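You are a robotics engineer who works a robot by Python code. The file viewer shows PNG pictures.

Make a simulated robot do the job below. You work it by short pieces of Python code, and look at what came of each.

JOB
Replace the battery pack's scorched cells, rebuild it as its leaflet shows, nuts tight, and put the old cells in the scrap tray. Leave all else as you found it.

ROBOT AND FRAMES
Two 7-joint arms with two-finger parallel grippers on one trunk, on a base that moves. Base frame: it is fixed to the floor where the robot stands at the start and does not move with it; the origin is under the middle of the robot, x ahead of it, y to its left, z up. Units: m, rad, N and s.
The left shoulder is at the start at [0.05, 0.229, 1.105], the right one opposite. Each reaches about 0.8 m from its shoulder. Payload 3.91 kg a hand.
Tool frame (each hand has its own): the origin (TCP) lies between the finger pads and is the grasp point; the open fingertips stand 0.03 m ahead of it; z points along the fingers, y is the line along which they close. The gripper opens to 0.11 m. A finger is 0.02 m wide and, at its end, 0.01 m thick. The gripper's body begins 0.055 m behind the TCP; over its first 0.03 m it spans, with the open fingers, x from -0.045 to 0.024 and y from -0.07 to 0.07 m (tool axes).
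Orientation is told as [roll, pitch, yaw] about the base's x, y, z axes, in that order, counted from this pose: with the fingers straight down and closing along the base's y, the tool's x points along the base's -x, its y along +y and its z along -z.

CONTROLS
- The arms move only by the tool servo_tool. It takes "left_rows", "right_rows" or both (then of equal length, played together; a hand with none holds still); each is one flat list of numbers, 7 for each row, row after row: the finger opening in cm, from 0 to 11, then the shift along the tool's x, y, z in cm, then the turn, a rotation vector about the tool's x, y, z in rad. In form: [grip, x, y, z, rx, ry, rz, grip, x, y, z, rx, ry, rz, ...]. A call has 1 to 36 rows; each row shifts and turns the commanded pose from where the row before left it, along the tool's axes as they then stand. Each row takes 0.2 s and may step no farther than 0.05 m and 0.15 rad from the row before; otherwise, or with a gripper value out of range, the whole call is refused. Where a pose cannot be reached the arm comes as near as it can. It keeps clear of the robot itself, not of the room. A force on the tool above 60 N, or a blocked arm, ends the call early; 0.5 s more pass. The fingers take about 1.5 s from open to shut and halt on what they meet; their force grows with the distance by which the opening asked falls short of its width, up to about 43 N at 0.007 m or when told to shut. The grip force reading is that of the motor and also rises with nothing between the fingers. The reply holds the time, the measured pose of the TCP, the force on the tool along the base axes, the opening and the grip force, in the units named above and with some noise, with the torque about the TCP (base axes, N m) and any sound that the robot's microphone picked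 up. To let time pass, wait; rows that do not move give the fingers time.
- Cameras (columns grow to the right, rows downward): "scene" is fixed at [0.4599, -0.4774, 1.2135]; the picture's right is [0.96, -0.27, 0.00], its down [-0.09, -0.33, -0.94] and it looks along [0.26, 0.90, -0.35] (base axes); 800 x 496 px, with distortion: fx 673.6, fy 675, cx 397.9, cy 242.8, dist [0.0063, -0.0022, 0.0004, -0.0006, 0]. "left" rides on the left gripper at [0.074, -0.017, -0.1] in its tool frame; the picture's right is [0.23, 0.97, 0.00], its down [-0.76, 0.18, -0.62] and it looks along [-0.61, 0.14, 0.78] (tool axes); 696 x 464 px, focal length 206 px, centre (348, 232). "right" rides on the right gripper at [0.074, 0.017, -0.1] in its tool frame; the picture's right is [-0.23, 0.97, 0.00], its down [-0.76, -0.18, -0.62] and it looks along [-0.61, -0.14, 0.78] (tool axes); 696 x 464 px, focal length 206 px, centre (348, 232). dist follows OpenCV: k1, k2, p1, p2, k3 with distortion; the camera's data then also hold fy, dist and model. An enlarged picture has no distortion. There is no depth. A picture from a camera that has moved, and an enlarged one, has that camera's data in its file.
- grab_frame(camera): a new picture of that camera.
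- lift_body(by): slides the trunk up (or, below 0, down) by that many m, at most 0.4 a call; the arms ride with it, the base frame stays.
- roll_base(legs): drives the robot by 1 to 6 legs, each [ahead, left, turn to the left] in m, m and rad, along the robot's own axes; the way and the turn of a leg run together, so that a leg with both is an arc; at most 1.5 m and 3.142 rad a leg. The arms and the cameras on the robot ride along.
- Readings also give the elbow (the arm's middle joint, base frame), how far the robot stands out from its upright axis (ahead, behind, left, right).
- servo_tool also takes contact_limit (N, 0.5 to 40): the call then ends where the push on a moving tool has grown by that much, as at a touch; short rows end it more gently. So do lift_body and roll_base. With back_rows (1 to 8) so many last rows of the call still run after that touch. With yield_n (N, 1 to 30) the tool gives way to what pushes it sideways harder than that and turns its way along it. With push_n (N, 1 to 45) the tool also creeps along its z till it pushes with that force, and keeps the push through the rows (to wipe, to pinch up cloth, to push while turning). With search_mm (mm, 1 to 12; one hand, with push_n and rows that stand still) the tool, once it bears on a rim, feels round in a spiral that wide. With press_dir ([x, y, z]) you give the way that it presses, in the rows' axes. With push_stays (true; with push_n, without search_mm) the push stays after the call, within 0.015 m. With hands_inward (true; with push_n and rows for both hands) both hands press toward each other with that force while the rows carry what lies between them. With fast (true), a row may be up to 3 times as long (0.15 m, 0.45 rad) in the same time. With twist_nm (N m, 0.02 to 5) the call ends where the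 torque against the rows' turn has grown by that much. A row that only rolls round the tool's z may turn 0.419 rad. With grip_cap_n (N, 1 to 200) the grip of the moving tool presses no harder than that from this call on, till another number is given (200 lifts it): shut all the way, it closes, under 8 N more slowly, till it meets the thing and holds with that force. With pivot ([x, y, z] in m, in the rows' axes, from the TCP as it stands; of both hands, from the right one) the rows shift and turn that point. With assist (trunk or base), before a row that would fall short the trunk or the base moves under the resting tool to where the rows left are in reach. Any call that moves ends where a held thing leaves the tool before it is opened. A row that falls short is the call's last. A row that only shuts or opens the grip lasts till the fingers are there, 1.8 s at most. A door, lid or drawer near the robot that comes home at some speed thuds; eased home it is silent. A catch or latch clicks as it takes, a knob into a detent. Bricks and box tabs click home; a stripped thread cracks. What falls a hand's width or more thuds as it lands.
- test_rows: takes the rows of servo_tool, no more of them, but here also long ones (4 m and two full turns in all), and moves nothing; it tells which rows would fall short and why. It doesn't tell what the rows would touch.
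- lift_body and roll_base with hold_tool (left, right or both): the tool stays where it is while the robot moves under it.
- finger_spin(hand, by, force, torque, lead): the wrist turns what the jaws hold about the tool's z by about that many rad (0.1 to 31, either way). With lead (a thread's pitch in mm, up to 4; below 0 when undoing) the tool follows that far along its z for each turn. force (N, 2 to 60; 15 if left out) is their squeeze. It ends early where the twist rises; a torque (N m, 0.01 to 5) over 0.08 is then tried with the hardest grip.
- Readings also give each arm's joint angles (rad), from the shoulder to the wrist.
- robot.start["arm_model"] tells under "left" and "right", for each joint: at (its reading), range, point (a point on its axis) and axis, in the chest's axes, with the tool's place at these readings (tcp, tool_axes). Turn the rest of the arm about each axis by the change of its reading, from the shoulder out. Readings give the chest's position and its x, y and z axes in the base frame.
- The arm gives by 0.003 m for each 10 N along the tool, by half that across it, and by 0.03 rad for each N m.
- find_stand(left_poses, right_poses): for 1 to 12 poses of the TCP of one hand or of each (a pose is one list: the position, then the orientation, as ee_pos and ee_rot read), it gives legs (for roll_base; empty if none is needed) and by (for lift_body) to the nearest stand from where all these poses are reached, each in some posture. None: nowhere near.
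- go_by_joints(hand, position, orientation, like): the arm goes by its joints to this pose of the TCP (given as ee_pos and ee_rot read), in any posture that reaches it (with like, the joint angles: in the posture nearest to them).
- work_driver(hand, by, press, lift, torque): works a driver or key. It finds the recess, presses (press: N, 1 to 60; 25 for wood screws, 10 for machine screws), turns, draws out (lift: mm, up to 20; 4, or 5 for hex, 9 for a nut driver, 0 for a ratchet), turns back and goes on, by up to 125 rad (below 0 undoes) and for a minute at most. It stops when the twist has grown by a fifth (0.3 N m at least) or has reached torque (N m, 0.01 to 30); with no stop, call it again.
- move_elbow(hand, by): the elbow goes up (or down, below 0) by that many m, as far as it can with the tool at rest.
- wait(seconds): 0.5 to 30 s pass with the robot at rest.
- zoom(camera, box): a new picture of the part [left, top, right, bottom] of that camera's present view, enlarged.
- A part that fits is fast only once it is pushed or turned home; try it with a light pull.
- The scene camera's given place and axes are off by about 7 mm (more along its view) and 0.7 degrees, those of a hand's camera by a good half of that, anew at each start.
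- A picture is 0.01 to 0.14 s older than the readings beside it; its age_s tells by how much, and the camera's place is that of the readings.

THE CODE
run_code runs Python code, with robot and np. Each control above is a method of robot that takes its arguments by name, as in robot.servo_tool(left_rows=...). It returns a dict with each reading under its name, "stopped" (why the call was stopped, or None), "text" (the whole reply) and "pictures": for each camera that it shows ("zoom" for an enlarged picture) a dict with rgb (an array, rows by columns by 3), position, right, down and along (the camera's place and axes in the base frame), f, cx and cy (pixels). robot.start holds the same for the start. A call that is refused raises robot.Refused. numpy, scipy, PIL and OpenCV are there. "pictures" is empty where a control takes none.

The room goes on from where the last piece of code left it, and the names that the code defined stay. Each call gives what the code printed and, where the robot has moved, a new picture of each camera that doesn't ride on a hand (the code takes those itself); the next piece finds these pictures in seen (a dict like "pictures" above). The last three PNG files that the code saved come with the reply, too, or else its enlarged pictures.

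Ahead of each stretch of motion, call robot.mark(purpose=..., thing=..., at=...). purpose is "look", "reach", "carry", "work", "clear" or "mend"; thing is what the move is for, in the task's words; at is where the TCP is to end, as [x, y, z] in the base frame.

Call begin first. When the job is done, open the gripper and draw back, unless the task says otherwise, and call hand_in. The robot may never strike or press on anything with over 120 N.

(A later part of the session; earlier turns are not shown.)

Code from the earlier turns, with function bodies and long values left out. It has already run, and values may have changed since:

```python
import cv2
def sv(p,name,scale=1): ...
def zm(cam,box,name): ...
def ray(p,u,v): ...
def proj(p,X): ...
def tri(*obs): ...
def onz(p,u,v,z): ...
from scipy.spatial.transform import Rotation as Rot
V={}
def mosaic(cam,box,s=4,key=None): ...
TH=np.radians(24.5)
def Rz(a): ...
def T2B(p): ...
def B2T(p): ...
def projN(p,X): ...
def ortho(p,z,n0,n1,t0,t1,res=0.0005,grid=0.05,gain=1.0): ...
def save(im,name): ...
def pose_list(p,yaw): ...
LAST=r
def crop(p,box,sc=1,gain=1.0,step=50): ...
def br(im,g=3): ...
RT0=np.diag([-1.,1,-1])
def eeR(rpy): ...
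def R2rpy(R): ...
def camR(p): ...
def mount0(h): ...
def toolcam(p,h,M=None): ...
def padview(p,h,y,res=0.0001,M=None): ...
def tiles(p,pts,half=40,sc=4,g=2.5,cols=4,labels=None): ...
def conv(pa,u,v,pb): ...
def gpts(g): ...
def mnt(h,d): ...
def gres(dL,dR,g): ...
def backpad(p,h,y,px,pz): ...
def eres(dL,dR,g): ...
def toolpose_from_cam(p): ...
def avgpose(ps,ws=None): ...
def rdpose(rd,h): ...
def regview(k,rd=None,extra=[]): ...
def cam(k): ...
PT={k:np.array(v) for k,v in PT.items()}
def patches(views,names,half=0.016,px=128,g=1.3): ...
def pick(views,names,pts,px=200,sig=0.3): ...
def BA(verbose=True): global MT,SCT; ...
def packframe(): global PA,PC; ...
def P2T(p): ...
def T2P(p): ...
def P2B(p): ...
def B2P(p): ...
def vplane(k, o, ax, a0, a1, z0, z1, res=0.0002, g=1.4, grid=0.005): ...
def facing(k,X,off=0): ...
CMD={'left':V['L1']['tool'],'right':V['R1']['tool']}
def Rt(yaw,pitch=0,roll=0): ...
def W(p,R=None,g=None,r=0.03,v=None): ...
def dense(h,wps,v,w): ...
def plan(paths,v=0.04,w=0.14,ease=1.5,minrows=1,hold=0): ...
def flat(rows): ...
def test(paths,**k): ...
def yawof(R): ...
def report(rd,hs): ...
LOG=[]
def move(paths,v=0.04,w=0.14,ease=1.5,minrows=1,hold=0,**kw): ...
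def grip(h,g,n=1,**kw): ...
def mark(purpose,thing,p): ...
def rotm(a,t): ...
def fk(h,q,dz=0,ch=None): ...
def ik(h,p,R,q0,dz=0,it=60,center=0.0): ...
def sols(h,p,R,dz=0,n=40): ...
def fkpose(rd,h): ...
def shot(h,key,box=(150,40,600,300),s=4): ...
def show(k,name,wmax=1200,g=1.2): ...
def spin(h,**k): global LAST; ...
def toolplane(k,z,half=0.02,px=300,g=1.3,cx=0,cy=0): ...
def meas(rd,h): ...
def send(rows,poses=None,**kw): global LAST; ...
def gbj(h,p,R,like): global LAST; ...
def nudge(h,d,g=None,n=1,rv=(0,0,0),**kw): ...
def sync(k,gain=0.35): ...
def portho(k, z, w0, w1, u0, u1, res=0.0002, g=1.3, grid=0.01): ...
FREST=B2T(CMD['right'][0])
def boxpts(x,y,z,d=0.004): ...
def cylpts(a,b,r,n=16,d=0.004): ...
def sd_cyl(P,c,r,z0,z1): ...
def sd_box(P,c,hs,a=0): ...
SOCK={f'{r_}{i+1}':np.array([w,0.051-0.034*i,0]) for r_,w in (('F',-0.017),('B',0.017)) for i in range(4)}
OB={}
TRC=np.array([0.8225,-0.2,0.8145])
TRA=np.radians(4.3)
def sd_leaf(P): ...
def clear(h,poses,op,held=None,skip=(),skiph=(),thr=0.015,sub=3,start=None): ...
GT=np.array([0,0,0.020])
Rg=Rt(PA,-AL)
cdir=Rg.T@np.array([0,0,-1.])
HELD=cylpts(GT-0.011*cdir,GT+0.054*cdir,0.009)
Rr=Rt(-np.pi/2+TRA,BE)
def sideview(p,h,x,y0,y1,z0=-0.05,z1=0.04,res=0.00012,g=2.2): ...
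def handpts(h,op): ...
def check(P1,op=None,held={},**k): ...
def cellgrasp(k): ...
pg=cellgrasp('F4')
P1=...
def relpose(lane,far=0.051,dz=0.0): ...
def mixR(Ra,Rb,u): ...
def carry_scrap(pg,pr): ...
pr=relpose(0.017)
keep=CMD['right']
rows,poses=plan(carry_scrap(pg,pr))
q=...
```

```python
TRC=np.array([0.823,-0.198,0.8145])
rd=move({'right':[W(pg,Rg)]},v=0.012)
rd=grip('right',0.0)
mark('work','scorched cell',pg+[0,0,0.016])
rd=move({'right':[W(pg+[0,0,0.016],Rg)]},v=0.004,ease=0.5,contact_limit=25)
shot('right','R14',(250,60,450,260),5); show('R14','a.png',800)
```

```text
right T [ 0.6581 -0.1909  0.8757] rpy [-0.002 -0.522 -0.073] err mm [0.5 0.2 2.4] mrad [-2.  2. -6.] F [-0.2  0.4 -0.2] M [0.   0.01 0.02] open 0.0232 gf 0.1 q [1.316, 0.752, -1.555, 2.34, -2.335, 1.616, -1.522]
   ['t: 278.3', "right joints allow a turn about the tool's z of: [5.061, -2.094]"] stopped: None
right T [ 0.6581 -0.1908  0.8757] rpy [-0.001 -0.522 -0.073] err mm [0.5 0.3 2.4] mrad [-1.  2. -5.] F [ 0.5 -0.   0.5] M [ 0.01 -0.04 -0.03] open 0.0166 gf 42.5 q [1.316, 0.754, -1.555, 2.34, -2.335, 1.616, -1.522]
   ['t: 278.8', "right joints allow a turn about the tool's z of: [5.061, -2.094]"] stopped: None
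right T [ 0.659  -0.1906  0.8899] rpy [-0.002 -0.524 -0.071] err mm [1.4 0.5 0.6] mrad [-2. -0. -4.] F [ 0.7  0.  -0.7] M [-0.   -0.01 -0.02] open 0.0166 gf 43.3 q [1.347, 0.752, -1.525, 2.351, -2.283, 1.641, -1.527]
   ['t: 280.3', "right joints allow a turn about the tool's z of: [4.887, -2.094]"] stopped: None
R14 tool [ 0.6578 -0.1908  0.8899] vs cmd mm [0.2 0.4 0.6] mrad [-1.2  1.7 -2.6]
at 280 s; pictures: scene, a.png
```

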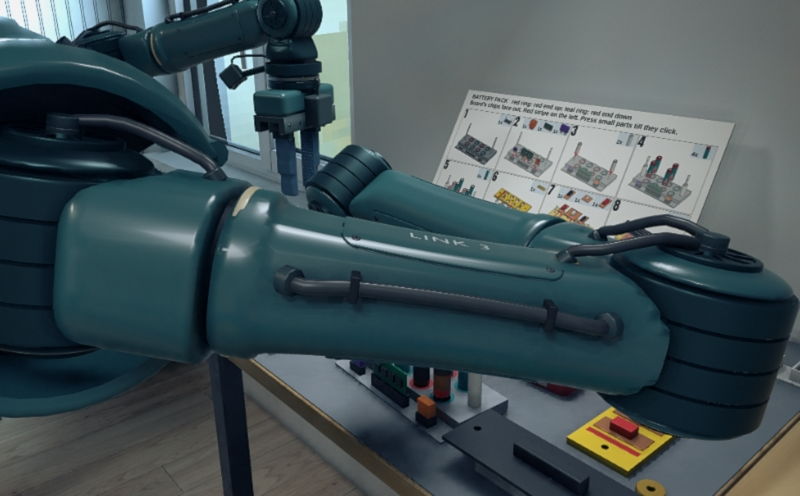

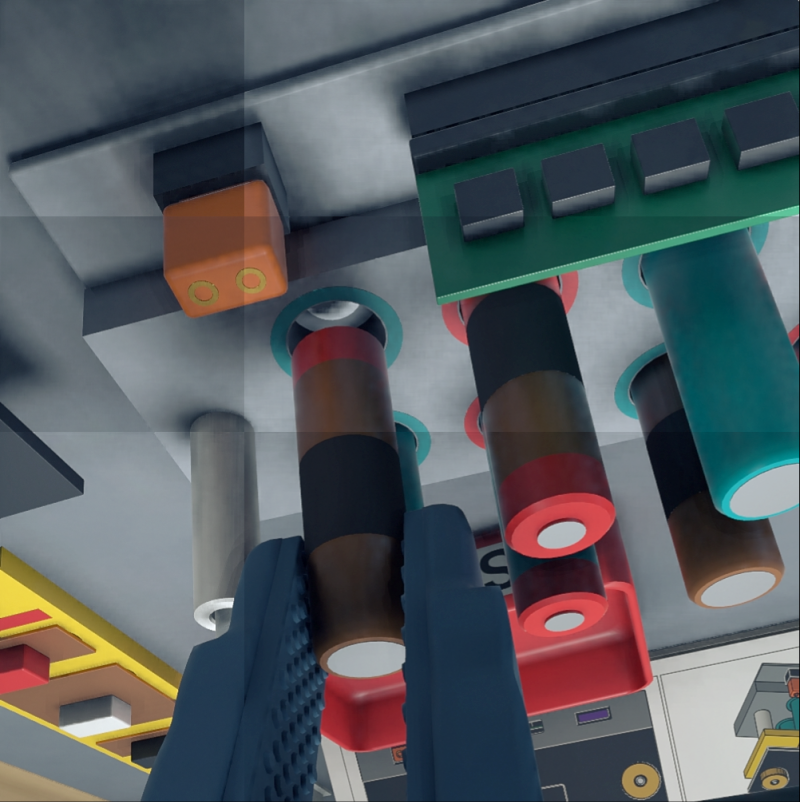

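```python
OBS_cells={k:OB[k] for k in SOCK}
del OB['F4']
def carry_scrap(pg,pr,dz=0.012):
    return {'right':[W(pg+[0,0,0.085],Rg,None,0.02),W([pr[0]-0.01,pr[1]-0.005,0.945],mixR(Rg,Rr,0.85),None,0.04),W(pr+[0,0,0.05],Rr,None,0.015),W(pr+[0,0,dz],Rr,v=0.025)]}
pr=relpose(0.014,0.049)
P1=carry_scrap(pg,pr)
if check(P1,op=1.8,held={'right':HELD}):
    mark('carry','scorched cell',pr)
    rd=move(P1)
    rd=move({'right':[W(pr-[0,0,0.002],Rr)]},v=0.004,ease=0.5,contact_limit=2.5)
    print(B2T(CMD['right'][0]),pr)
    shot('right','R15',(200,60,520,280),4); show('R15','a.png',900)
```

```text
19 rows; every row is in reach
  clear right {'finger-F3': (5.5, 0), 'finger-B4': (14.0, 0), 'finger-PR': (9.1, 0), 'held-base': (9.2, 0), 'held-board': (12.1, 0), 'held-B4': (14.6, 2), 'finger-tray': (6.5, 18), 'held-tray': (9.3, 18)}
right T [ 0.8392 -0.2174  0.8442] rpy [-0.     0.906 -1.495] err mm [ 0.7 -0.3 -0.1] mrad [-2. -0.  1.] F [ 0.   0.3 -0.1] M [-0.   -0.01 -0.01] open 0.0166 gf 42.5 q [1.079, 0.546, -1.021, 0.955, -1.166, 1.391, -1.466]
   ['t: 284.6', "right joints allow a turn about the tool's z of: [4.712, -1.571]"] stopped: None
right T [ 0.8394 -0.2176  0.8307] rpy [ 0.     0.91  -1.496] err mm [ 0.9 -0.4  0.4] mrad [2. 0. 0.] F [ 0.5 -0.   2.7] M [0.17 0.   0.  ] open 0.0166 gf 42.7 q [1.063, 0.532, -1.023, 0.927, -1.168, 1.382, -1.496]
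   ['t: 286.0', "right joints allow a turn about the tool's z of: [4.712, -1.396]"] stopped: None
[ 0.8385 -0.2171  0.8303] [ 0.8385 -0.2171  0.8323]
R15 tool [ 0.8385 -0.2173  0.8307] vs cmd mm [ 0.1 -0.2  0.4] mrad [ 2.4 -1.3  0.6]
at 286 s; pictures: scene, a.png
```

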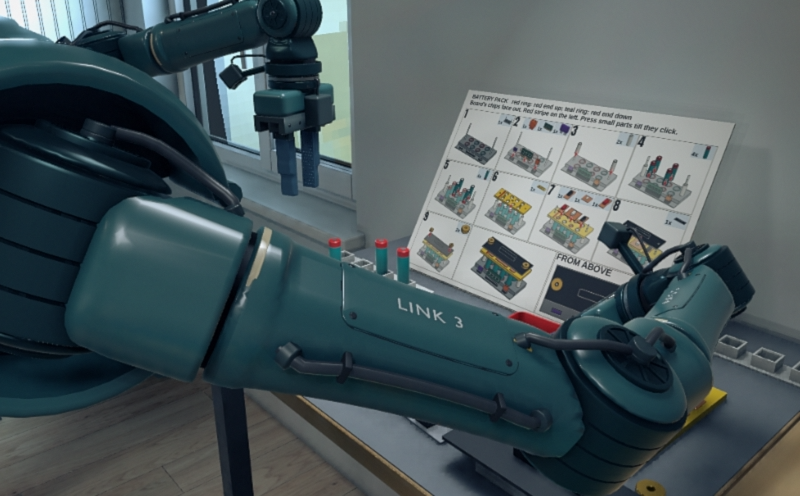

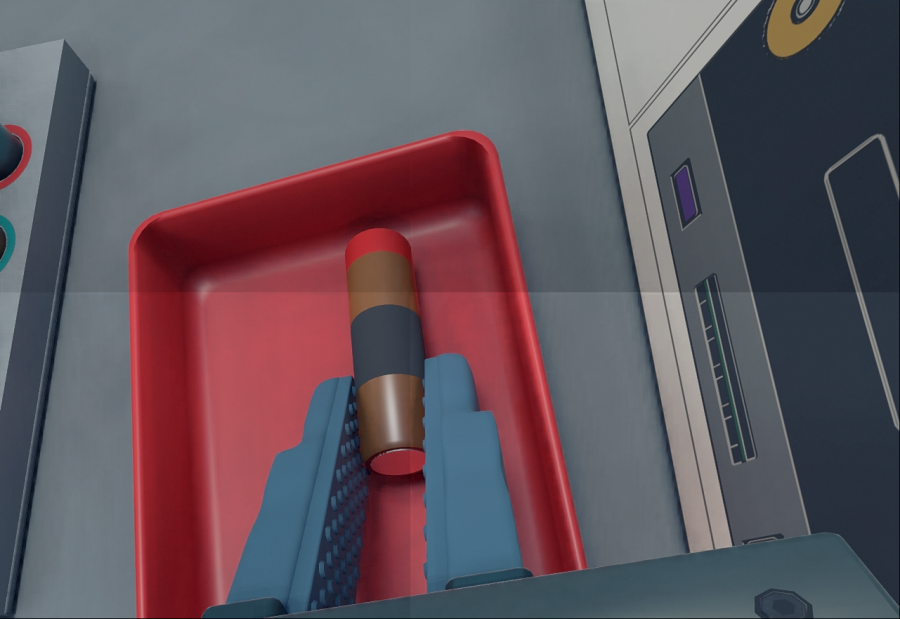

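```python
def back_to_cell(pr,pg):
    return {'right':[W(pr+[0,-0.005,0.05],Rr,2.3,0.025),W([pg[0]+0.06,pg[1]-0.02,0.96],mixR(Rr,Rg,0.75),None,0.05),W(pg+[0,0,0.06],Rg,None,0.015),W(pg+[0,0,0.03],Rg,None,0.0,0.02),W(pg,Rg,v=0.012)]}
pg=cellgrasp('F3')
P1=back_to_cell(B2T(CMD['right'][0]),pg)
if check(P1):
    mark('clear','scorched cell',pr+[0,0,0.05])
    rd=grip('right',2.3)
    mark('reach','scorched cell',pg)
    rd=move(P1)
    shot('right','R16',(230,60,470,290),4); show('R16','a.png',800)
```

```text
20 rows; every row is in reach
  clear right {'finger-table': (8.0, 0), 'finger-tray': (4.0, 0), 'finger-F2': (3.0, 18), 'finger-F3': (2.5, 18), 'finger-B2': (14.4, 17), 'finger-B3': (14.1, 17), 'finger-B4': (14.4, 17)}
right T [ 0.8397 -0.2174  0.8307] rpy [ 0.001  0.91  -1.495] err mm [ 1.2 -0.2  0.4] mrad [ 2. -0.  0.] F [0.4 0.5 0.8] M [0.02 0.01 0.02] open 0.023 gf 0.1 q [1.059, 0.531, -1.021, 0.923, -1.166, 1.382, -1.499]
   ['t: 286.6', "right joints allow a turn about the tool's z of: [4.712, -1.396]"] stopped: None
right T [ 0.6608 -0.1564  0.8751] rpy [ 0.001 -0.524 -0.071] err mm [0.9 0.8 1.8] mrad [ 1. -0. -2.] F [ 0.5 -0.2 -0.2] M [ 0.04 -0.02  0.01] open 0.023 gf 0.1 q [1.363, 0.621, -1.607, 2.281, -2.32, 1.634, -1.442]
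   ['t: 291.1', "right joints allow a turn about the tool's z of: [4.887, -2.269]"] stopped: None
R16 tool [ 0.6607 -0.1566  0.8745] vs cmd mm [0.8 0.6 1.2] mrad [ 1.5  0.3 -1.2]
at 291 s; pictures: scene, a.png
```

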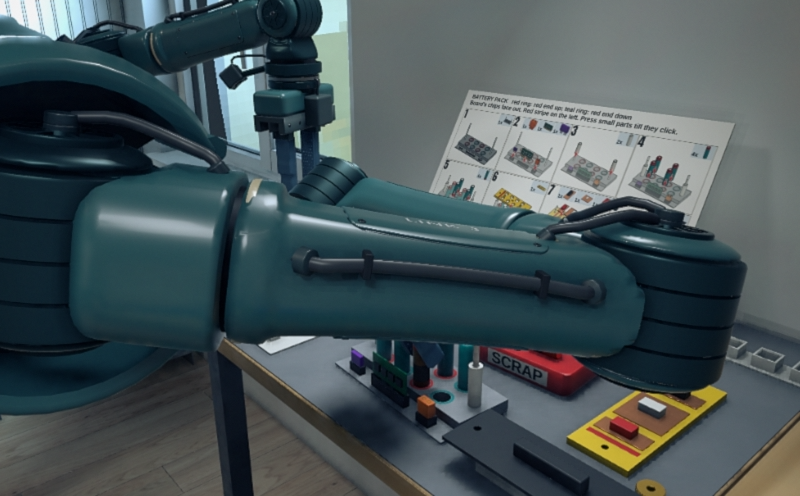

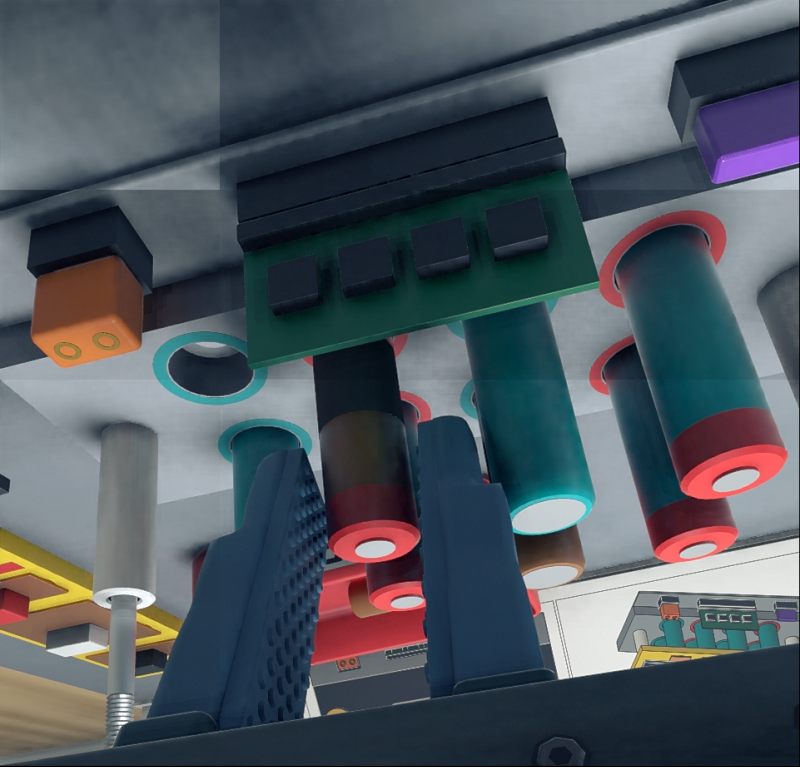

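```python
q_=cam('R16'); im=V['R16']['rgb'].copy()
for lane,col in ((0.014,(0,255,0)),(-0.019,(255,255,0))):
    a=np.array([TRC[0],TRC[1],0.8105])+Rz(TRA)@np.array([lane,0.049,0]); b=a+Rz(TRA)@np.array([0,-0.065,0])
    for X in cylpts(a,b,0.009,16,0.03):
        u,v=projN(q_,T2B(X)); cv2.circle(im,(int(u),int(v)),1,col,-1)
save(cv2.resize(im[600:850,300:750],None,fx=2,fy=2),'a.png')
rd=grip('right',0.0)
del OB['F3']
def carry_scrap(pg,pr,dz=0.012):
    return {'right':[W(pg+[0,0,0.015],Rg,None,0.0,0.01),W(pg+[0,0,0.085],Rg,None,0.02),W([pr[0]-0.01,pr[1]-0.005,0.945],mixR(Rg,Rr,0.85),None,0.04),W(pr+[0,0,0.05],Rr,None,0.015),W(pr+[0,0,dz],Rr,v=0.025)]}
pr=relpose(-0.019,0.049)
P1=carry_scrap(pg,pr,0.02)
if check(P1,op=1.8,held={'right':HELD},skiph=['base']):
    mark('carry','scorched cell',pr)
    rd=move(P1)
    shot('right','R17',(200,60,520,280),4); show('R17','b.png',900)
```

```text
right T [ 0.6608 -0.1563  0.8749] rpy [ 0.002 -0.52  -0.069] err mm [0.9 0.9 1.6] mrad [2. 3. 0.] F [ 0.1 -0.2  0.4] M [-0.02 -0.01  0.01] open 0.0168 gf 43.1 q [1.363, 0.62, -1.607, 2.281, -2.32, 1.634, -1.44]
   ['t: 291.7', "right joints allow a turn about the tool's z of: [4.887, -2.269]"] stopped: None
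20 rows; every row is in reach
  clear right {'finger-F2': (5.5, 0), 'finger-B3': (13.0, 0), 'held-table': (3.1, 0), 'held-board': (12.1, 0), 'held-B3': (14.7, 7), 'finger-tray': (5.5, 19), 'held-tray': (9.8, 19)}
right T [ 0.8061 -0.2197  0.8524] rpy [ 0.008  0.905 -1.491] err mm [ 0.5 -0.1  0.1] mrad [-2. -5. -1.] F [-0.2  0.1 -1.8] M [-0.04 -0.01 -0.02] open 0.0168 gf 43.2 q [1.028, 0.674, -1.037, 1.197, -1.138, 1.321, -1.375]
   ['t: 296.1', "right joints allow a turn about the tool's z of: [4.887, -1.571]"] stopped: None
R17 tool [ 0.806  -0.2192  0.8525] vs cmd mm [0.4 0.4 0.2] mrad [-1.2 -5.   0.3]
at 296 s; pictures: scene, a.png, b.png
```

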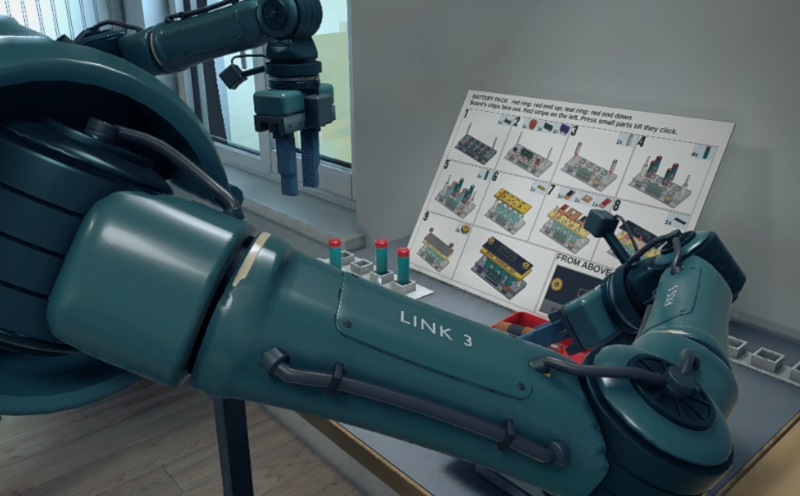

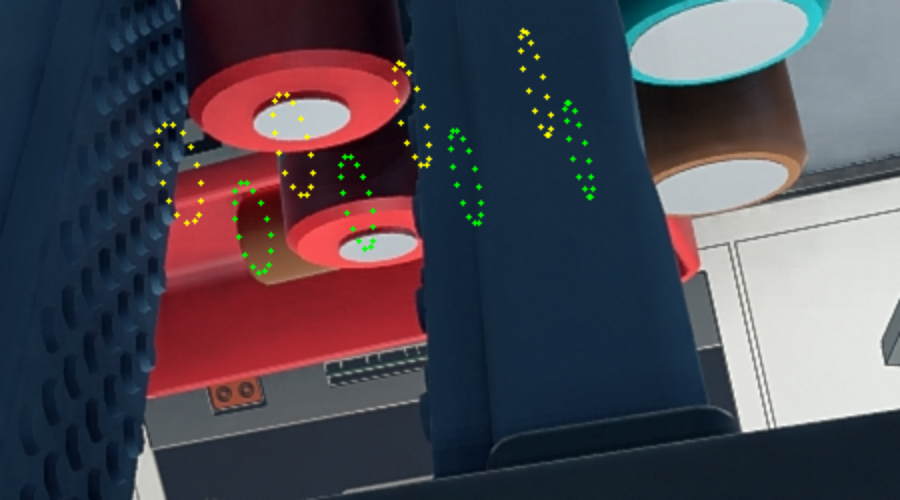

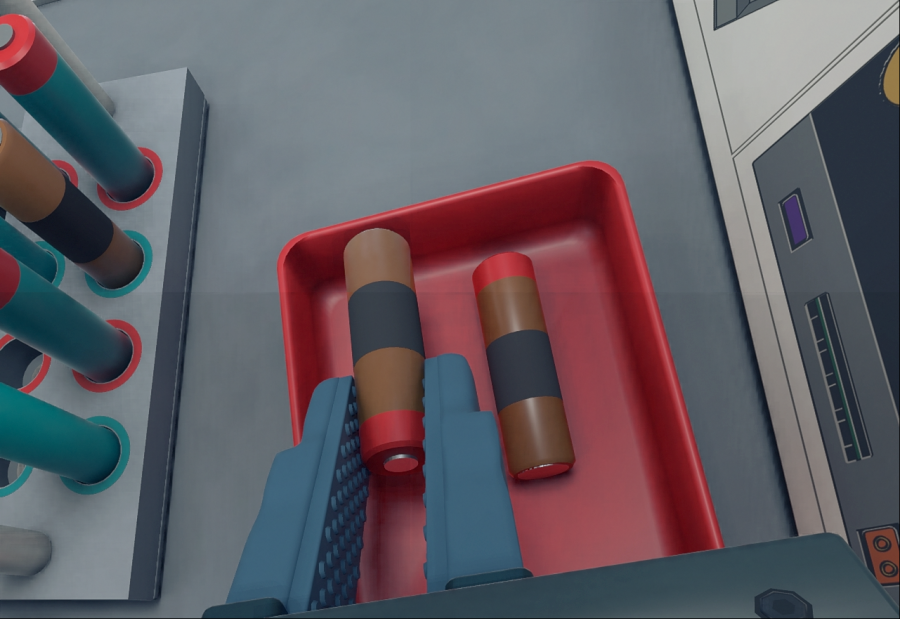

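```python
rd=move({'right':[W(pr-[0,0,0.0015],Rr)]},v=0.005,ease=0.5,contact_limit=2.5)
pg=cellgrasp('B2')
P1=back_to_cell(B2T(CMD['right'][0]),pg)
if check(P1):
    mark('clear','scorched cell',pr+[0,0,0.05])
    rd=grip('right',2.3)
    mark('reach','scorched cell',pg)
    rd=move(P1)
    shot('right','R18',(230,60,470,290),4); show('R18','a.png',800)
```

```text
right T [ 0.806  -0.2189  0.8325] rpy [ 0.006  0.905 -1.489] err mm [0.4 0.7 1.7] mrad [-2. -4.  2.] F [-0.6  0.2 -0.4] M [ 0.01 -0.04  0.03] open 0.0168 gf 43.1 q [0.998, 0.658, -1.042, 1.162, -1.145, 1.306, -1.419]
   ['t: 297.6', "right joints allow a turn about the tool's z of: [5.061, -1.571]"] stopped: None
20 rows; every row is in reach
  clear right {'finger-table': (8.5, 0), 'finger-tray': (-1.0, 0), 'finger-B1': (3.0, 18), 'finger-B2': (2.5, 18), 'finger-B3': (3.0, 18), 'finger-F1': (8.1, 19), 'finger-F2': (9.9, 19)}
right T [ 0.8061 -0.2188  0.8324] rpy [-0.002  0.914 -1.496] err mm [0.6 0.8 1.6] mrad [6. 2. 2.] F [-0.1  0.4 -0.5] M [ 0.03 -0.03 -0.01] open 0.0228 gf 0.1 q [0.998, 0.654, -1.04, 1.154, -1.14, 1.312, -1.422]
   ['t: 298.2', "right joints allow a turn about the tool's z of: [5.061, -1.571]"] stopped: None
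right T [ 0.6961 -0.125   0.8743] rpy [-0.004 -0.523 -0.073] err mm [-0.   0.5  1. ] mrad [-3.  1. -7.] F [-0.6 -0.4 -0.4] M [ 0.   -0.04  0.04] open 0.0228 gf 0.0 q [1.417, 0.496, -1.637, 2.103, -2.276, 1.58, -1.461]
   ['t: 302.6', "right joints allow a turn about the tool's z of: [5.061, -2.094]"] stopped: None
R18 tool [ 0.6961 -0.1247  0.8743] vs cmd mm [-0.   0.9  1. ] mrad [-3.2  2.8 -5. ]
at 303 s; pictures: scene, a.png
```

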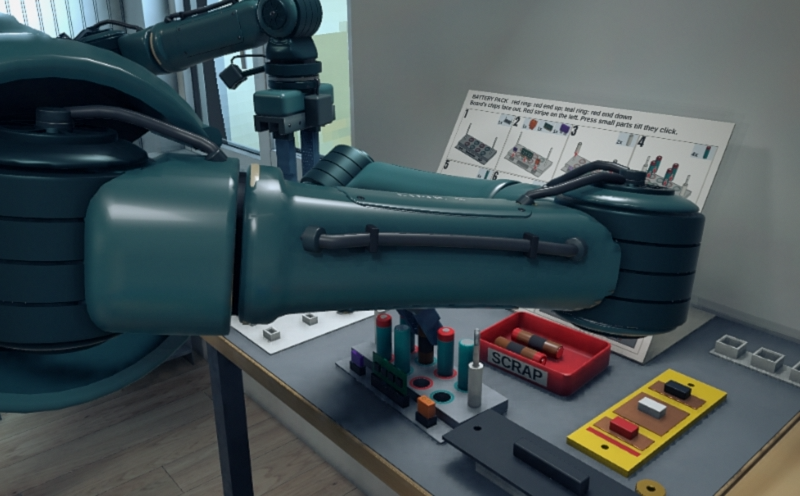

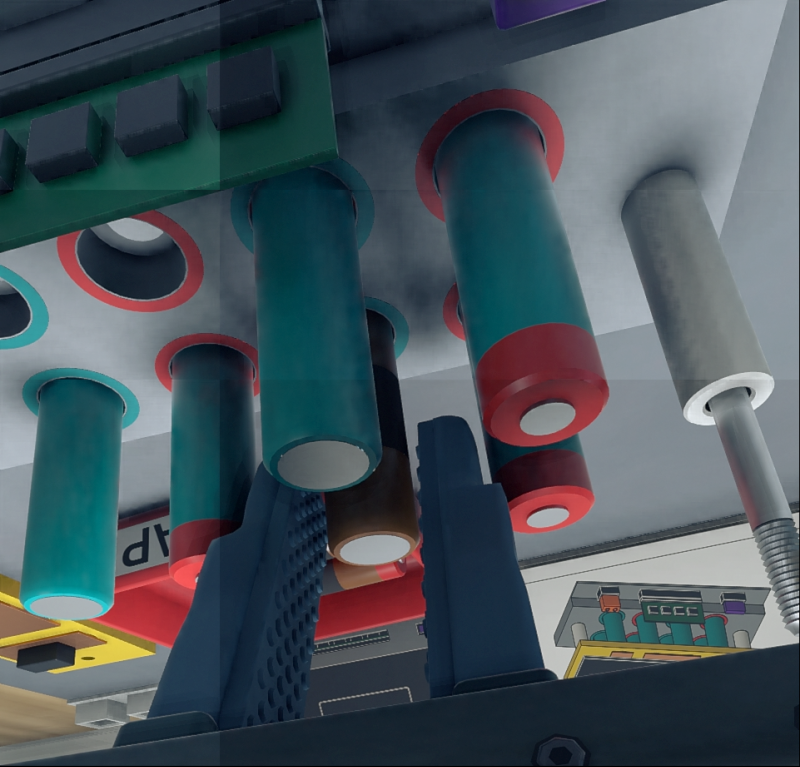

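```python
mosaic('scene',[330,295,620,445],5,'S4')
save(np.hstack([ortho(cam('S4'),0.8105,0.76,0.92,-0.28,-0.10,0.0004,grid=0.02,gain=1.2),ortho(cam('S0'),0.8105,0.76,0.92,-0.28,-0.10,0.0004,grid=0.02,gain=1.2)]),'a.png')
rd=grip('right',0.0)
del OB['B2']
pr=relpose(-0.002,0.049,0.014)
P1=carry_scrap(pg,pr,0.008)
if check(P1,op=1.8,held={'right':HELD},skiph=['base']):
    mark('carry','scorched cell',pr)
    rd=move(P1)
    shot('right','R19',(200,60,520,280),4); show('R19','b.png',900)
```

```text
right T [ 0.6961 -0.1249  0.8743] rpy [-0.002 -0.523 -0.073] err mm [-0.1  0.7  1. ] mrad [-2.  1. -6.] F [ 0.   0.3 -0.3] M [ 0.   -0.01  0.  ] open 0.0169 gf 43.2 q [1.417, 0.496, -1.637, 2.103, -2.276, 1.58, -1.461]
   ['t: 303.2', "right joints allow a turn about the tool's z of: [5.061, -2.094]"] stopped: None
20 rows; every row is in reach
  clear right {'finger-F1': (9.7, 0), 'finger-F2': (9.0, 0), 'finger-B1': (5.5, 0), 'finger-B3': (5.5, 0), 'held-table': (3.1, 0), 'held-tray': (9.8, 19)}
right T [ 0.8226 -0.2183  0.8524] rpy [ 0.005  0.903 -1.49 ] err mm [ 0.   0.1 -1.9] mrad [-4. -3.  2.] F [-0.6 -0.5 -0.8] M [-0.05  0.02  0.  ] open 0.0169 gf 42.6 q [1.07, 0.618, -1.058, 1.086, -1.133, 1.346, -1.415]
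   ['t: 307.7', "right joints allow a turn about the tool's z of: [4.887, -1.571]"] stopped: None
R19 tool [ 0.8224 -0.2177  0.853 ] vs cmd mm [-0.2  0.6 -1.4] mrad [-3.9 -3.8  1.5]
at 308 s; pictures: scene, a.png, b.png
```

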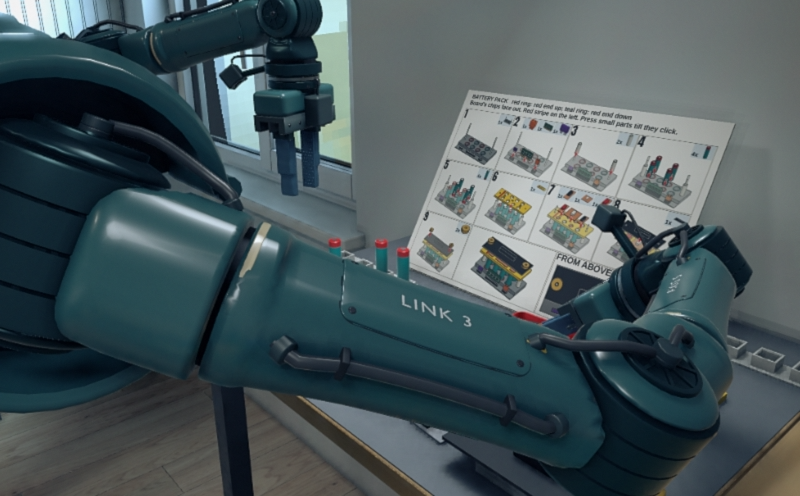

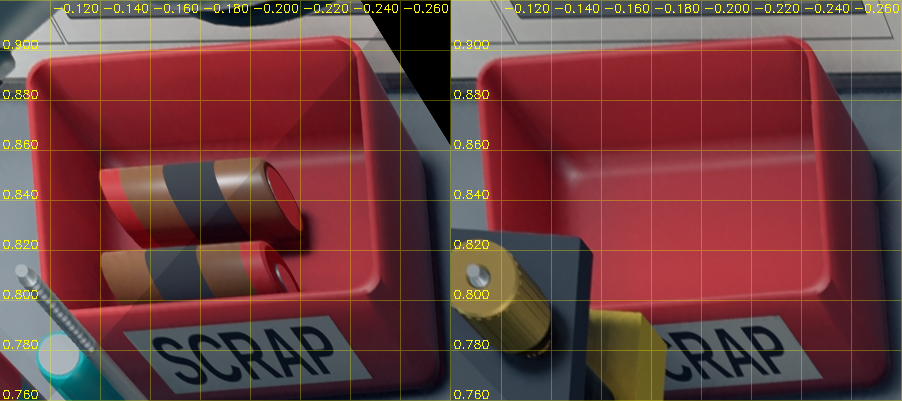

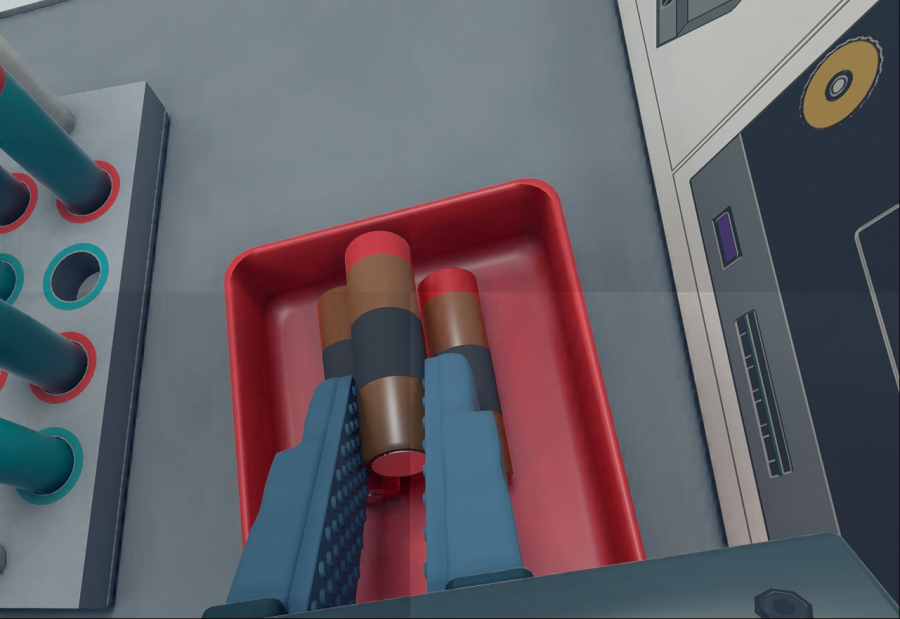

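```python
rd=move({'right':[W(pr-[0,0,0.003],Rr)]},v=0.004,ease=0.5,contact_limit=2.5)
prr=B2T(CMD['right'][0])
RHr=Rt(-np.pi/2,np.pi/2)                       # right hand: points left, camera on top
RHl=Rz(TH)@Rot.from_euler('x',-np.pi/2).as_matrix()@RT0   # left hand: points right, camera toward the robot
print(B2T(RHr[:,2]),B2T(RHr[:,0]),B2T(RHl[:,2]),B2T(RHl[:,0]))
HOl=np.array([0.68,-0.045,1.0]); HOr=HOl+[0,-0.0865,0]
print(ik('left',T2B(HOl),RHl,LAST['left_joint angles'],0,80,0.3)); print(ik('right',T2B(HOr),RHr,LAST['right_joint angles'],0,80,0.3))
STBY=np.array([0.69,-0.30,0.99])
print(ik('right',T2B(STBY),RHr,LAST['right_joint angles'],0,80,0.3))
save(patches(['L6','L2'],['cA','cB','cC'],0.012,200),'b.png')
cA=PT['cA']; gA=np.array([cA[0],cA[1],cA[2]+0.0105])
P1={'right':[W(prr+[0,-0.005,0.06],Rr,None,0.03),W(STBY,RHr,3.0)],
    'left':[W(gA+[-0.01,0.005,0.08],-0.5,3.0,0.04),W(gA+[0,0,0.03],-0.5,v=0.02)]}
check(P1)
```

```text
right T [ 0.8231 -0.2172  0.8474] rpy [ 0.005  0.903 -1.49 ] err mm [ 0.6  1.1 -0.1] mrad [-4. -3.  2.] F [-0.4  0.8  1.1] M [-0.   -0.01 -0.02] open 0.0169 gf 43.1 q [1.061, 0.614, -1.058, 1.077, -1.133, 1.344, -1.429]
   ['t: 309.1', "right joints allow a turn about the tool's z of: [5.061, -1.571]", "stopped in row 4 (right hand): the force on the tool changed by as much as was asked; the commanded pose now lies on the row's line, as far along as the tool got"] stopped: stopped in row 4 (right hand): the force on the tool changed by as much as was asked; the commanded pose now lies on the row's line, as far along as the tool got
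[-0.  1. -0.] [-0.  0.  1.] [ 0. -1. -0.] [-1.  0.  0.]
(array([ 0.6297,  0.6785, -0.7302,  1.9585,  2.143 , -0.7535,  0.505 ]), np.float64(7.727155873975401e-06), np.float64(0.5547409115656421), array([0.4853, 0.3563, 0.9116]))
(array([ 0.6627,  0.8564, -0.7566,  1.9206, -0.701 ,  0.839 , -1.2806]), np.float64(7.171786549589356e-06), np.float64(0.5926426749799965), array([ 0.4526, -0.5106,  0.9455]))
(array([ 0.5852,  1.1495, -0.6612,  1.6453, -0.3472,  1.2656, -1.5771]), np.float64(2.567432978009668e-06), np.float64(0.741569557575283), array([ 0.3982, -0.5622,  0.9986]))
9 rows; every row is in reach
  clear right {'finger-tray': (12.5, 0)}
  clear left {'finger-cA': (10.4, 8)}
at 309 s; pictures: scene, b.png
```

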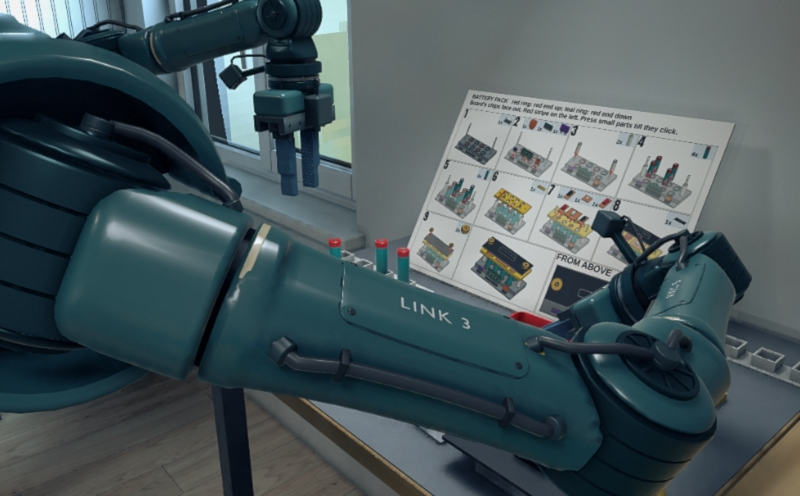

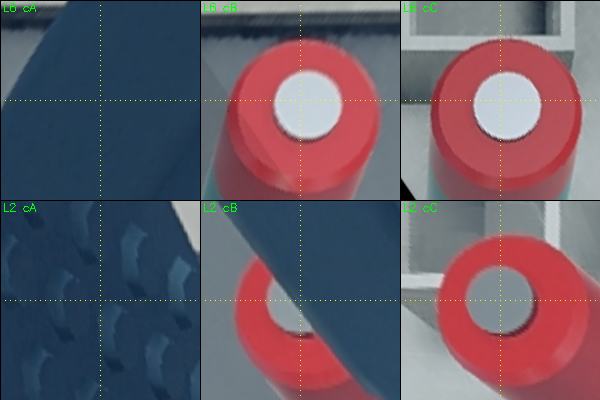

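```python
print(B2T(LAST['right_elbow']),min(l[2]['right_elbow'][2] for l in LOG))
pick(['L6','L2'],['cA','cB','cC'],[(308,105),(507,106)],sig=0.2)
HOl=np.array([0.68,-0.045,1.04]); HOr=HOl+[0,-0.0865,0]; STBY=np.array([0.69,-0.31,1.03])
P1={'right':[W(prr+[0,-0.005,0.06],Rr,None,0.03),W(STBY,RHr,3.0)],
    'left':[W(gA+[-0.01,0.005,0.08],-0.5,3.0,0.04),W(gA+[0,0,0.03],-0.5,v=0.02)]}
mark('clear','scorched cell',STBY)
rd=grip('right',2.4,n=2)
if check(P1):
    mark('reach','new cell',gA)
    rd=move(P1)
    print(B2T(LAST['right_elbow']),B2T(LAST['left_elbow']))
    shot('left','L7',(230,60,520,280),5); show('L7','a.png',900)
    save(patches(['L7'],['cA','cB','cC','mBR'],0.012,200),'b.png')
```

```text
[ 0.5455 -0.4512  0.984 ] 0.9687
right T [ 0.8232 -0.2173  0.8475] rpy [ 0.005  0.903 -1.49 ] err mm [0.7 1.  0. ] mrad [-4. -3.  2.] F [-0.5  0.1  0.1] M [ 0.   -0.01  0.02] open 0.0239 gf 0.1 q [1.061, 0.614, -1.058, 1.077, -1.133, 1.344, -1.429]
   ['t: 309.9', "right joints allow a turn about the tool's z of: [5.061, -1.571]"] stopped: None
9 rows; every row is in reach
  clear right {'finger-tray': (12.7, 0)}
  clear left {'finger-cA': (10.4, 8)}
right T [ 0.6907 -0.3109  1.0306] rpy [1.686 1.568 0.108] err mm [ 0.7 -0.9  0.6] mrad [ 0. -3. -7.] F [-0.4 -0.  -0.3] M [ 0.04  0.   -0.01] open 0.0299 gf 0.1 q [0.606, 1.175, -0.571, 1.669, -0.344, 1.281, -1.471]
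left T [0.8383 0.0583 0.9053] rpy [ 0.001  0.    -0.5  ] err mm [ 2.3 -1.3 -0.7] mrad [ 1. -0.  0.] F [-0.2 -0.5  0.3] M [ 0.03 -0.    0.04] open 0.0302 gf 0.0 q [1.501, 0.375, -1.475, 1.187, 1.484, -1.611, 0.326]
   ['t: 312.2', "left joints allow a turn about the tool's z of: [3.316, -2.618]", "right joints allow a turn about the tool's z of: [4.712, -2.094]"] stopped: None
[ 0.3966 -0.5641  1.0083] [0.6194 0.2651 1.0855]
L7 tool [0.8375 0.0581 0.9054] vs cmd mm [ 1.6 -1.6 -0.6] mrad [0.3 0.1 0.1]
at 312 s; pictures: scene, a.png, b.png
```

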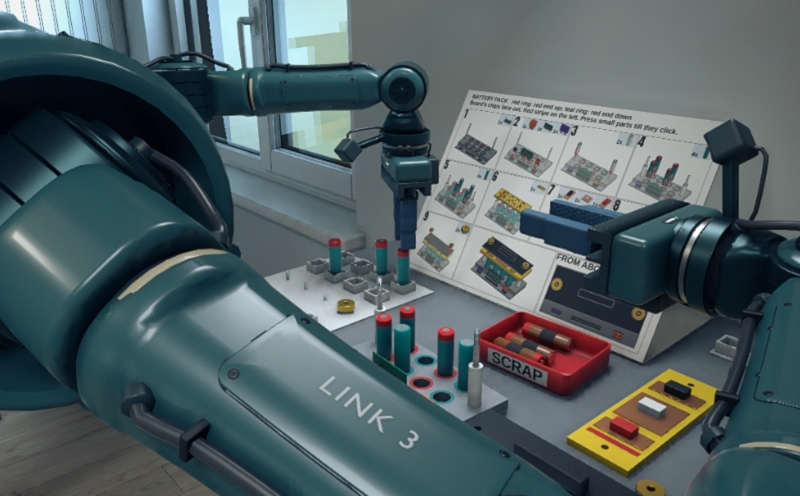

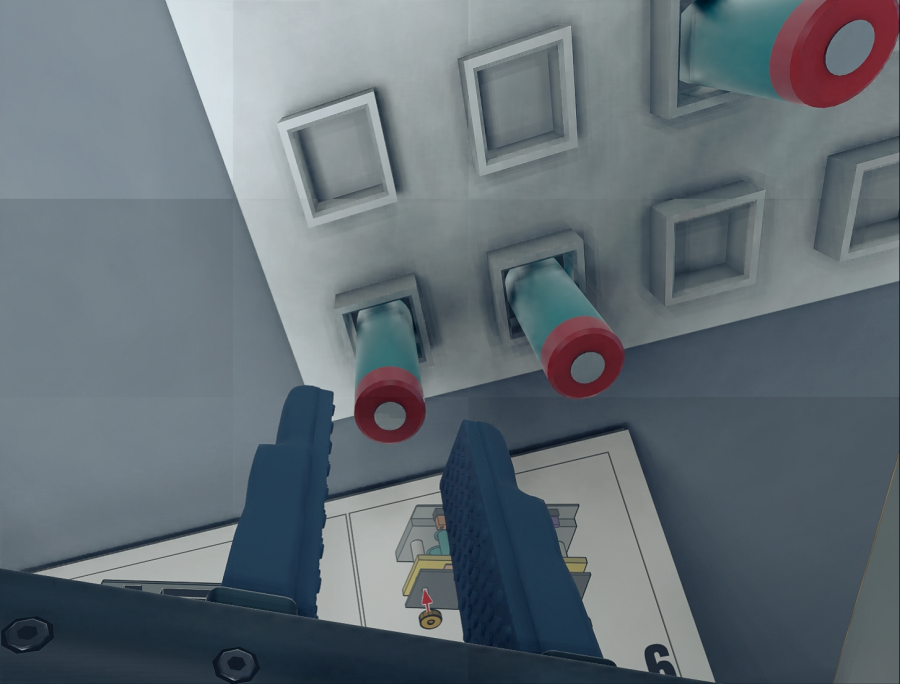

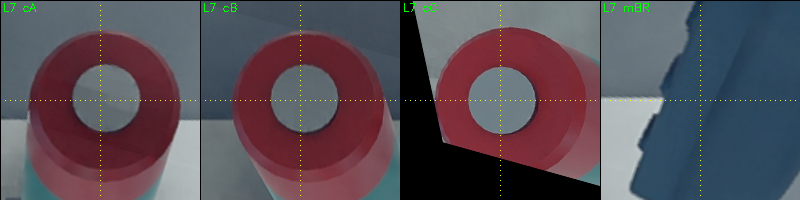

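```python
pick(['L7'],['cA','cB','cC','mBR'],[(106,98),(304,98),(502,100)],sig=0.15)
BA(1); packframe()
print(B2T(V['L7']['tool'][0]))
sync('L7',0.9)
cA=PT['cA']; gA=np.array([cA[0],cA[1],cA[2]+0.0105])
rd=move({'left':[W(gA,-0.5)]},v=0.012)
shot('left','L8',(270,100,430,260),6)
save(toolplane('L8',0.0105,0.02,400),'b.png')
```

```text
cost 26.3 n 214
dL [ 2.7178 -6.3255 -5.8799 -1.1475 -3.7094  1.9161] sd [0.3447 0.1557 1.6977 0.6291 1.2457 0.7568]
dR [-2.0199  5.3128  2.4363  6.0529  2.292   3.8078] sd [0.3288 0.1384 1.6935 0.5818 1.2799 0.7316]
g [ 23.4086 -62.9386  25.0285  45.6034   9.6533  30.5033   0.4127]
dS [ 13.3753  13.096   -6.4378   3.3921   6.5691 -12.4863]
NL [ 0.6934 -0.06    0.899 ] [0.3 0.3 1.7]
NR [ 0.6822 -0.2238  0.899 ] [0.3 0.4 1.7]
PL [ 0.6934 -0.0601  0.9004] [0.3 0.3 1.7]
PR [ 0.6822 -0.2239  0.9003] [0.3 0.4 1.7]
blkBL [ 0.6561 -0.2807  0.8237] [0.3 0.4 1.8]
blkFL [ 0.6229 -0.2805  0.8237] [0.3 0.4 1.8]
cA [0.8355 0.0594 0.866 ] [0.4 0.3 1.8]
cB [0.8357 0.1085 0.866 ] [0.4 0.3 1.8]
cC [0.7858 0.1577 0.866 ] [0.4 0.3 1.8]
lidBL [ 0.7271 -0.0486  0.8859] [0.3 0.3 1.7]
lidBR [ 0.714  -0.24    0.8858] [0.3 0.4 1.7]
lidFR [ 0.6485 -0.2355  0.8859] [0.3 0.4 1.7]
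mBR [0.8662 0.0263 0.801 ] [0.5 0.3 1.8]
mFL [0.5927 0.2389 0.8009] [0.5 0.5 1.8]
mFR [0.5923 0.027  0.8009] [0.4 0.4 1.8]
p1 [0.7305 0.0597 0.8091] [0.3 0.3 1.8]
p2 [0.7305 0.1087 0.8091] [0.4 0.3 1.8]
[0.8373 0.0584 0.9051]
left T [0.8365 0.0602 0.8754] rpy [ 0.001  0.    -0.5  ] err mm [ 1.   0.8 -1.1] mrad [ 1. -0.  0.] F [1.2 0.4 0.4] M [ 0.03 -0.    0.03] open 0.0302 gf 0.1 q [1.452, 0.382, -1.485, 1.194, 1.452, -1.567, 0.326]
   ['t: 313.3', "left joints allow a turn about the tool's z of: [3.316, -2.618]"] stopped: None
L8 tool [0.8359 0.06   0.8772] vs cmd mm [0.4 0.6 0.6] mrad [-0.1 -0.2 -0.4]
at 313 s; pictures: scene, b.png
```

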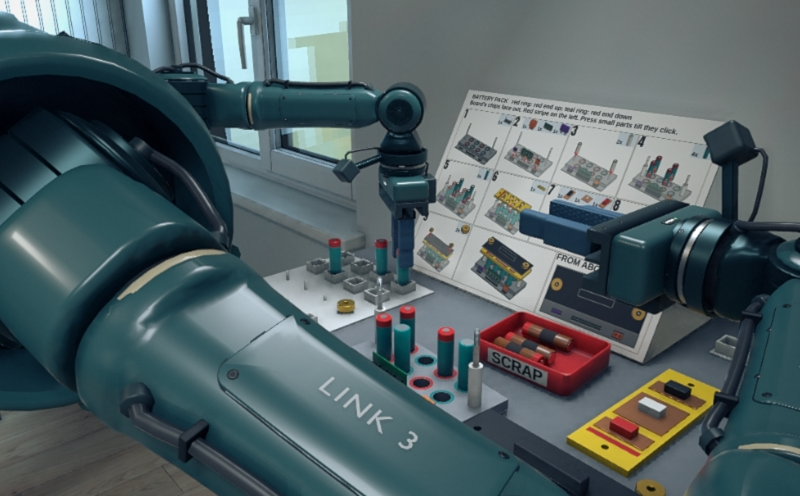

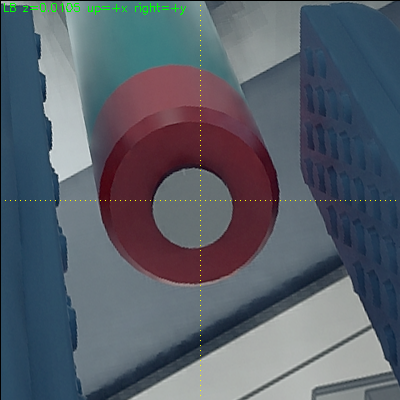

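```python
sync('L8',0.4)
rd=grip('left',0.0)
del OB['cA']
HV=cylpts((0,0,0.0105),(0,0,0.076),0.009)
YI=-np.pi/4+PA
c=B2T(CMD['left'][0]); hF3=P2T(SOCK['F3']+[0,0,0.895])
P1={'left':[W(c+[0,0,0.015],-0.5,None,0.0,0.012),W([c[0],c[1],0.975],-0.5,None,0.04),W([hF3[0],hF3[1],0.985],YI,None,0.03),W(hF3+[0,0,0.03],YI,None,0,0.03),W(hF3,YI,v=0.018)]}
if check(P1,op=1.8,held={'left':HV},skiph=['table']):
    mark('carry','new cell',hF3-[0,0,0.017])
    rd=move(P1)
    shot('left','L9',(260,70,440,260),6); show('L9','a.png',900)
    mosaic('scene',[370,300,490,420],6,'S5'); show('S5','b.png',700)
```

```text
left T [0.8362 0.0609 0.8776] rpy [ 0.001  0.    -0.5  ] err mm [0.5 1.3 0.8] mrad [ 1. -0.  1.] F [-0.1 -0.9 -0.5] M [-0.04  0.04  0.  ] open 0.0165 gf 42.8 q [1.452, 0.382, -1.485, 1.196, 1.452, -1.567, 0.328]
   ['t: 314.1', "left joints allow a turn about the tool's z of: [3.316, -2.618]"] stopped: None
15 rows; every row is in reach
  clear left {'held-board': (12.0, 13), 'finger-F2': (5.6, 14), 'finger-B3': (6.0, 14), 'held-base': (6.0, 14)}
left T [ 0.6701 -0.1576  0.8956] rpy [-0.007  0.001 -0.848] err mm [0.4 0.2 0.6] mrad [-4.  6.  6.] F [0.2 0.5 0.3] M [ 0.01 -0.04  0.01] open 0.0165 gf 42.7 q [1.489, -0.03, -1.536, 1.456, 1.491, -1.595, 0.653]
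   ['t: 317.6', "left joints allow a turn about the tool's z of: [3.665, -2.269]"] stopped: None
L9 tool [ 0.6696 -0.1582  0.8958] vs cmd mm [-0.  -0.4  0.8] mrad [-4.1  6.2  4.9]
at 318 s; pictures: scene, a.png, b.png
```

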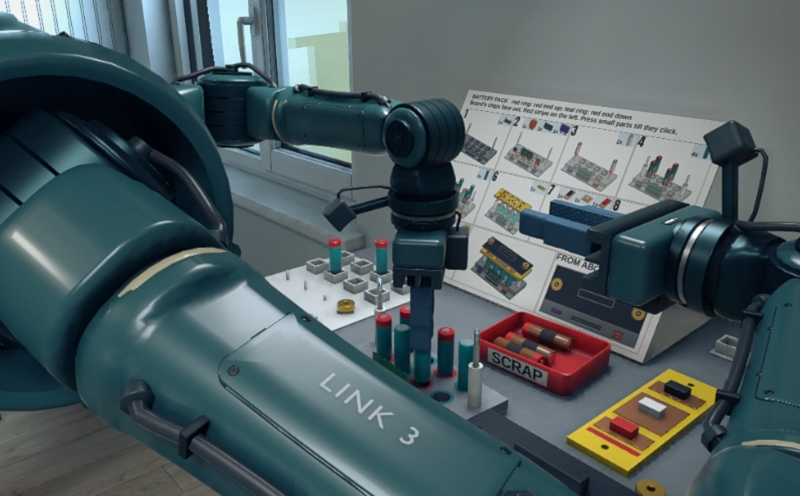

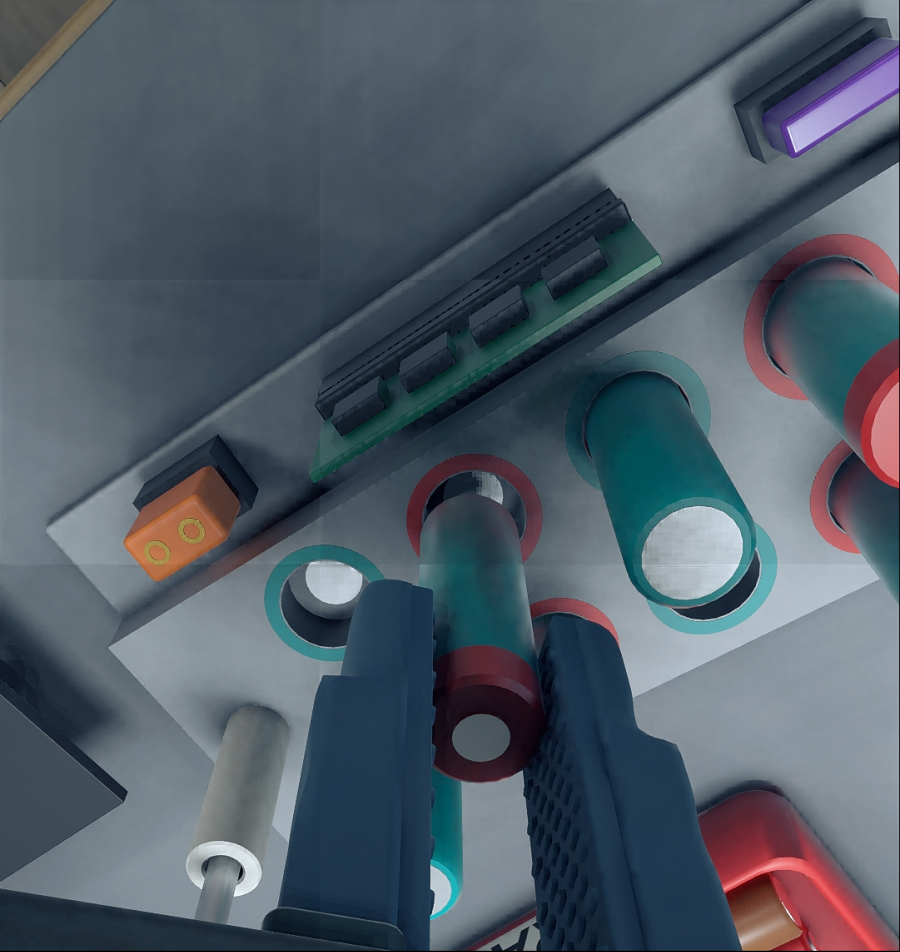

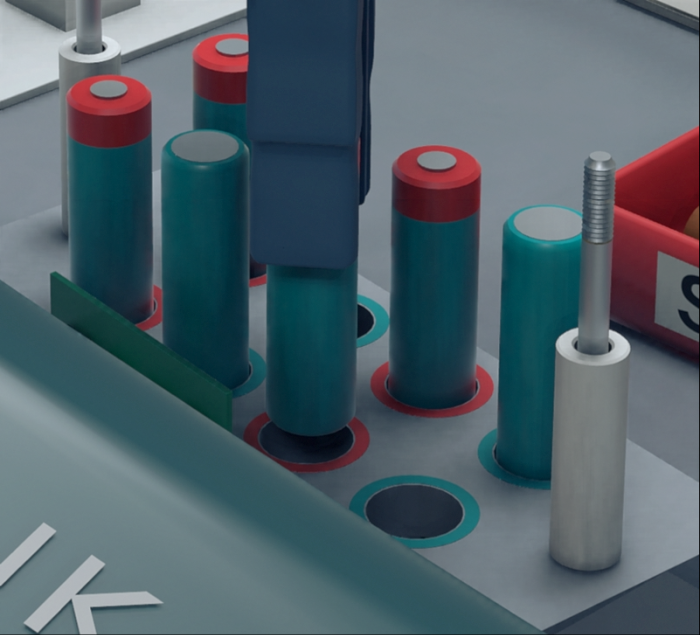

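```python
def circ(im,res,c,r,col=(0,255,0)):
    px=im.shape[0]
    for a in np.linspace(0,2*np.pi,48,endpoint=False):
        x=px/2+(c[1]+r*np.cos(a))/res; y=px/2-(c[0]+r*np.sin(a))/res
        if 0<=int(round(y))<px and 0<=int(round(x))<px: im[int(round(y)),int(round(x))]=col
    return im
def intool(k,Xt): t,R_=V[k]['tool']; return R_.T@(T2B(Xt)-t)
def sockview(k,sock,zend=0.0745,ztop=0.0105):
    s=intool(k,P2T(SOCK[sock]+[0,0,0.8135])); print('socket in tool (by readings)',s)
    res=0.036/400
    a=toolplane(k,s[2],0.018,400,1.5); circ(a,res,(0,0),0.013); circ(a,res,(0,0),0.0098)
    b=toolplane(k,zend,0.018,400,1.5); circ(b,res,(0,0),0.009)
    c=toolplane(k,ztop,0.018,400,1.5); circ(c,res,(0,0),0.004); circ(c,res,(0,0),0.007)
    return np.hstack([a,b,c])
save(sockview('L9','F3'),'a.png')
save(portho('S5',0.8135,-0.04,0.04,-0.08,0.04,0.00015),'b.png')
```

```text
socket in tool (by readings) [0.0002 0.0009 0.0823]
at 318 s; pictures: a.png, b.png
```

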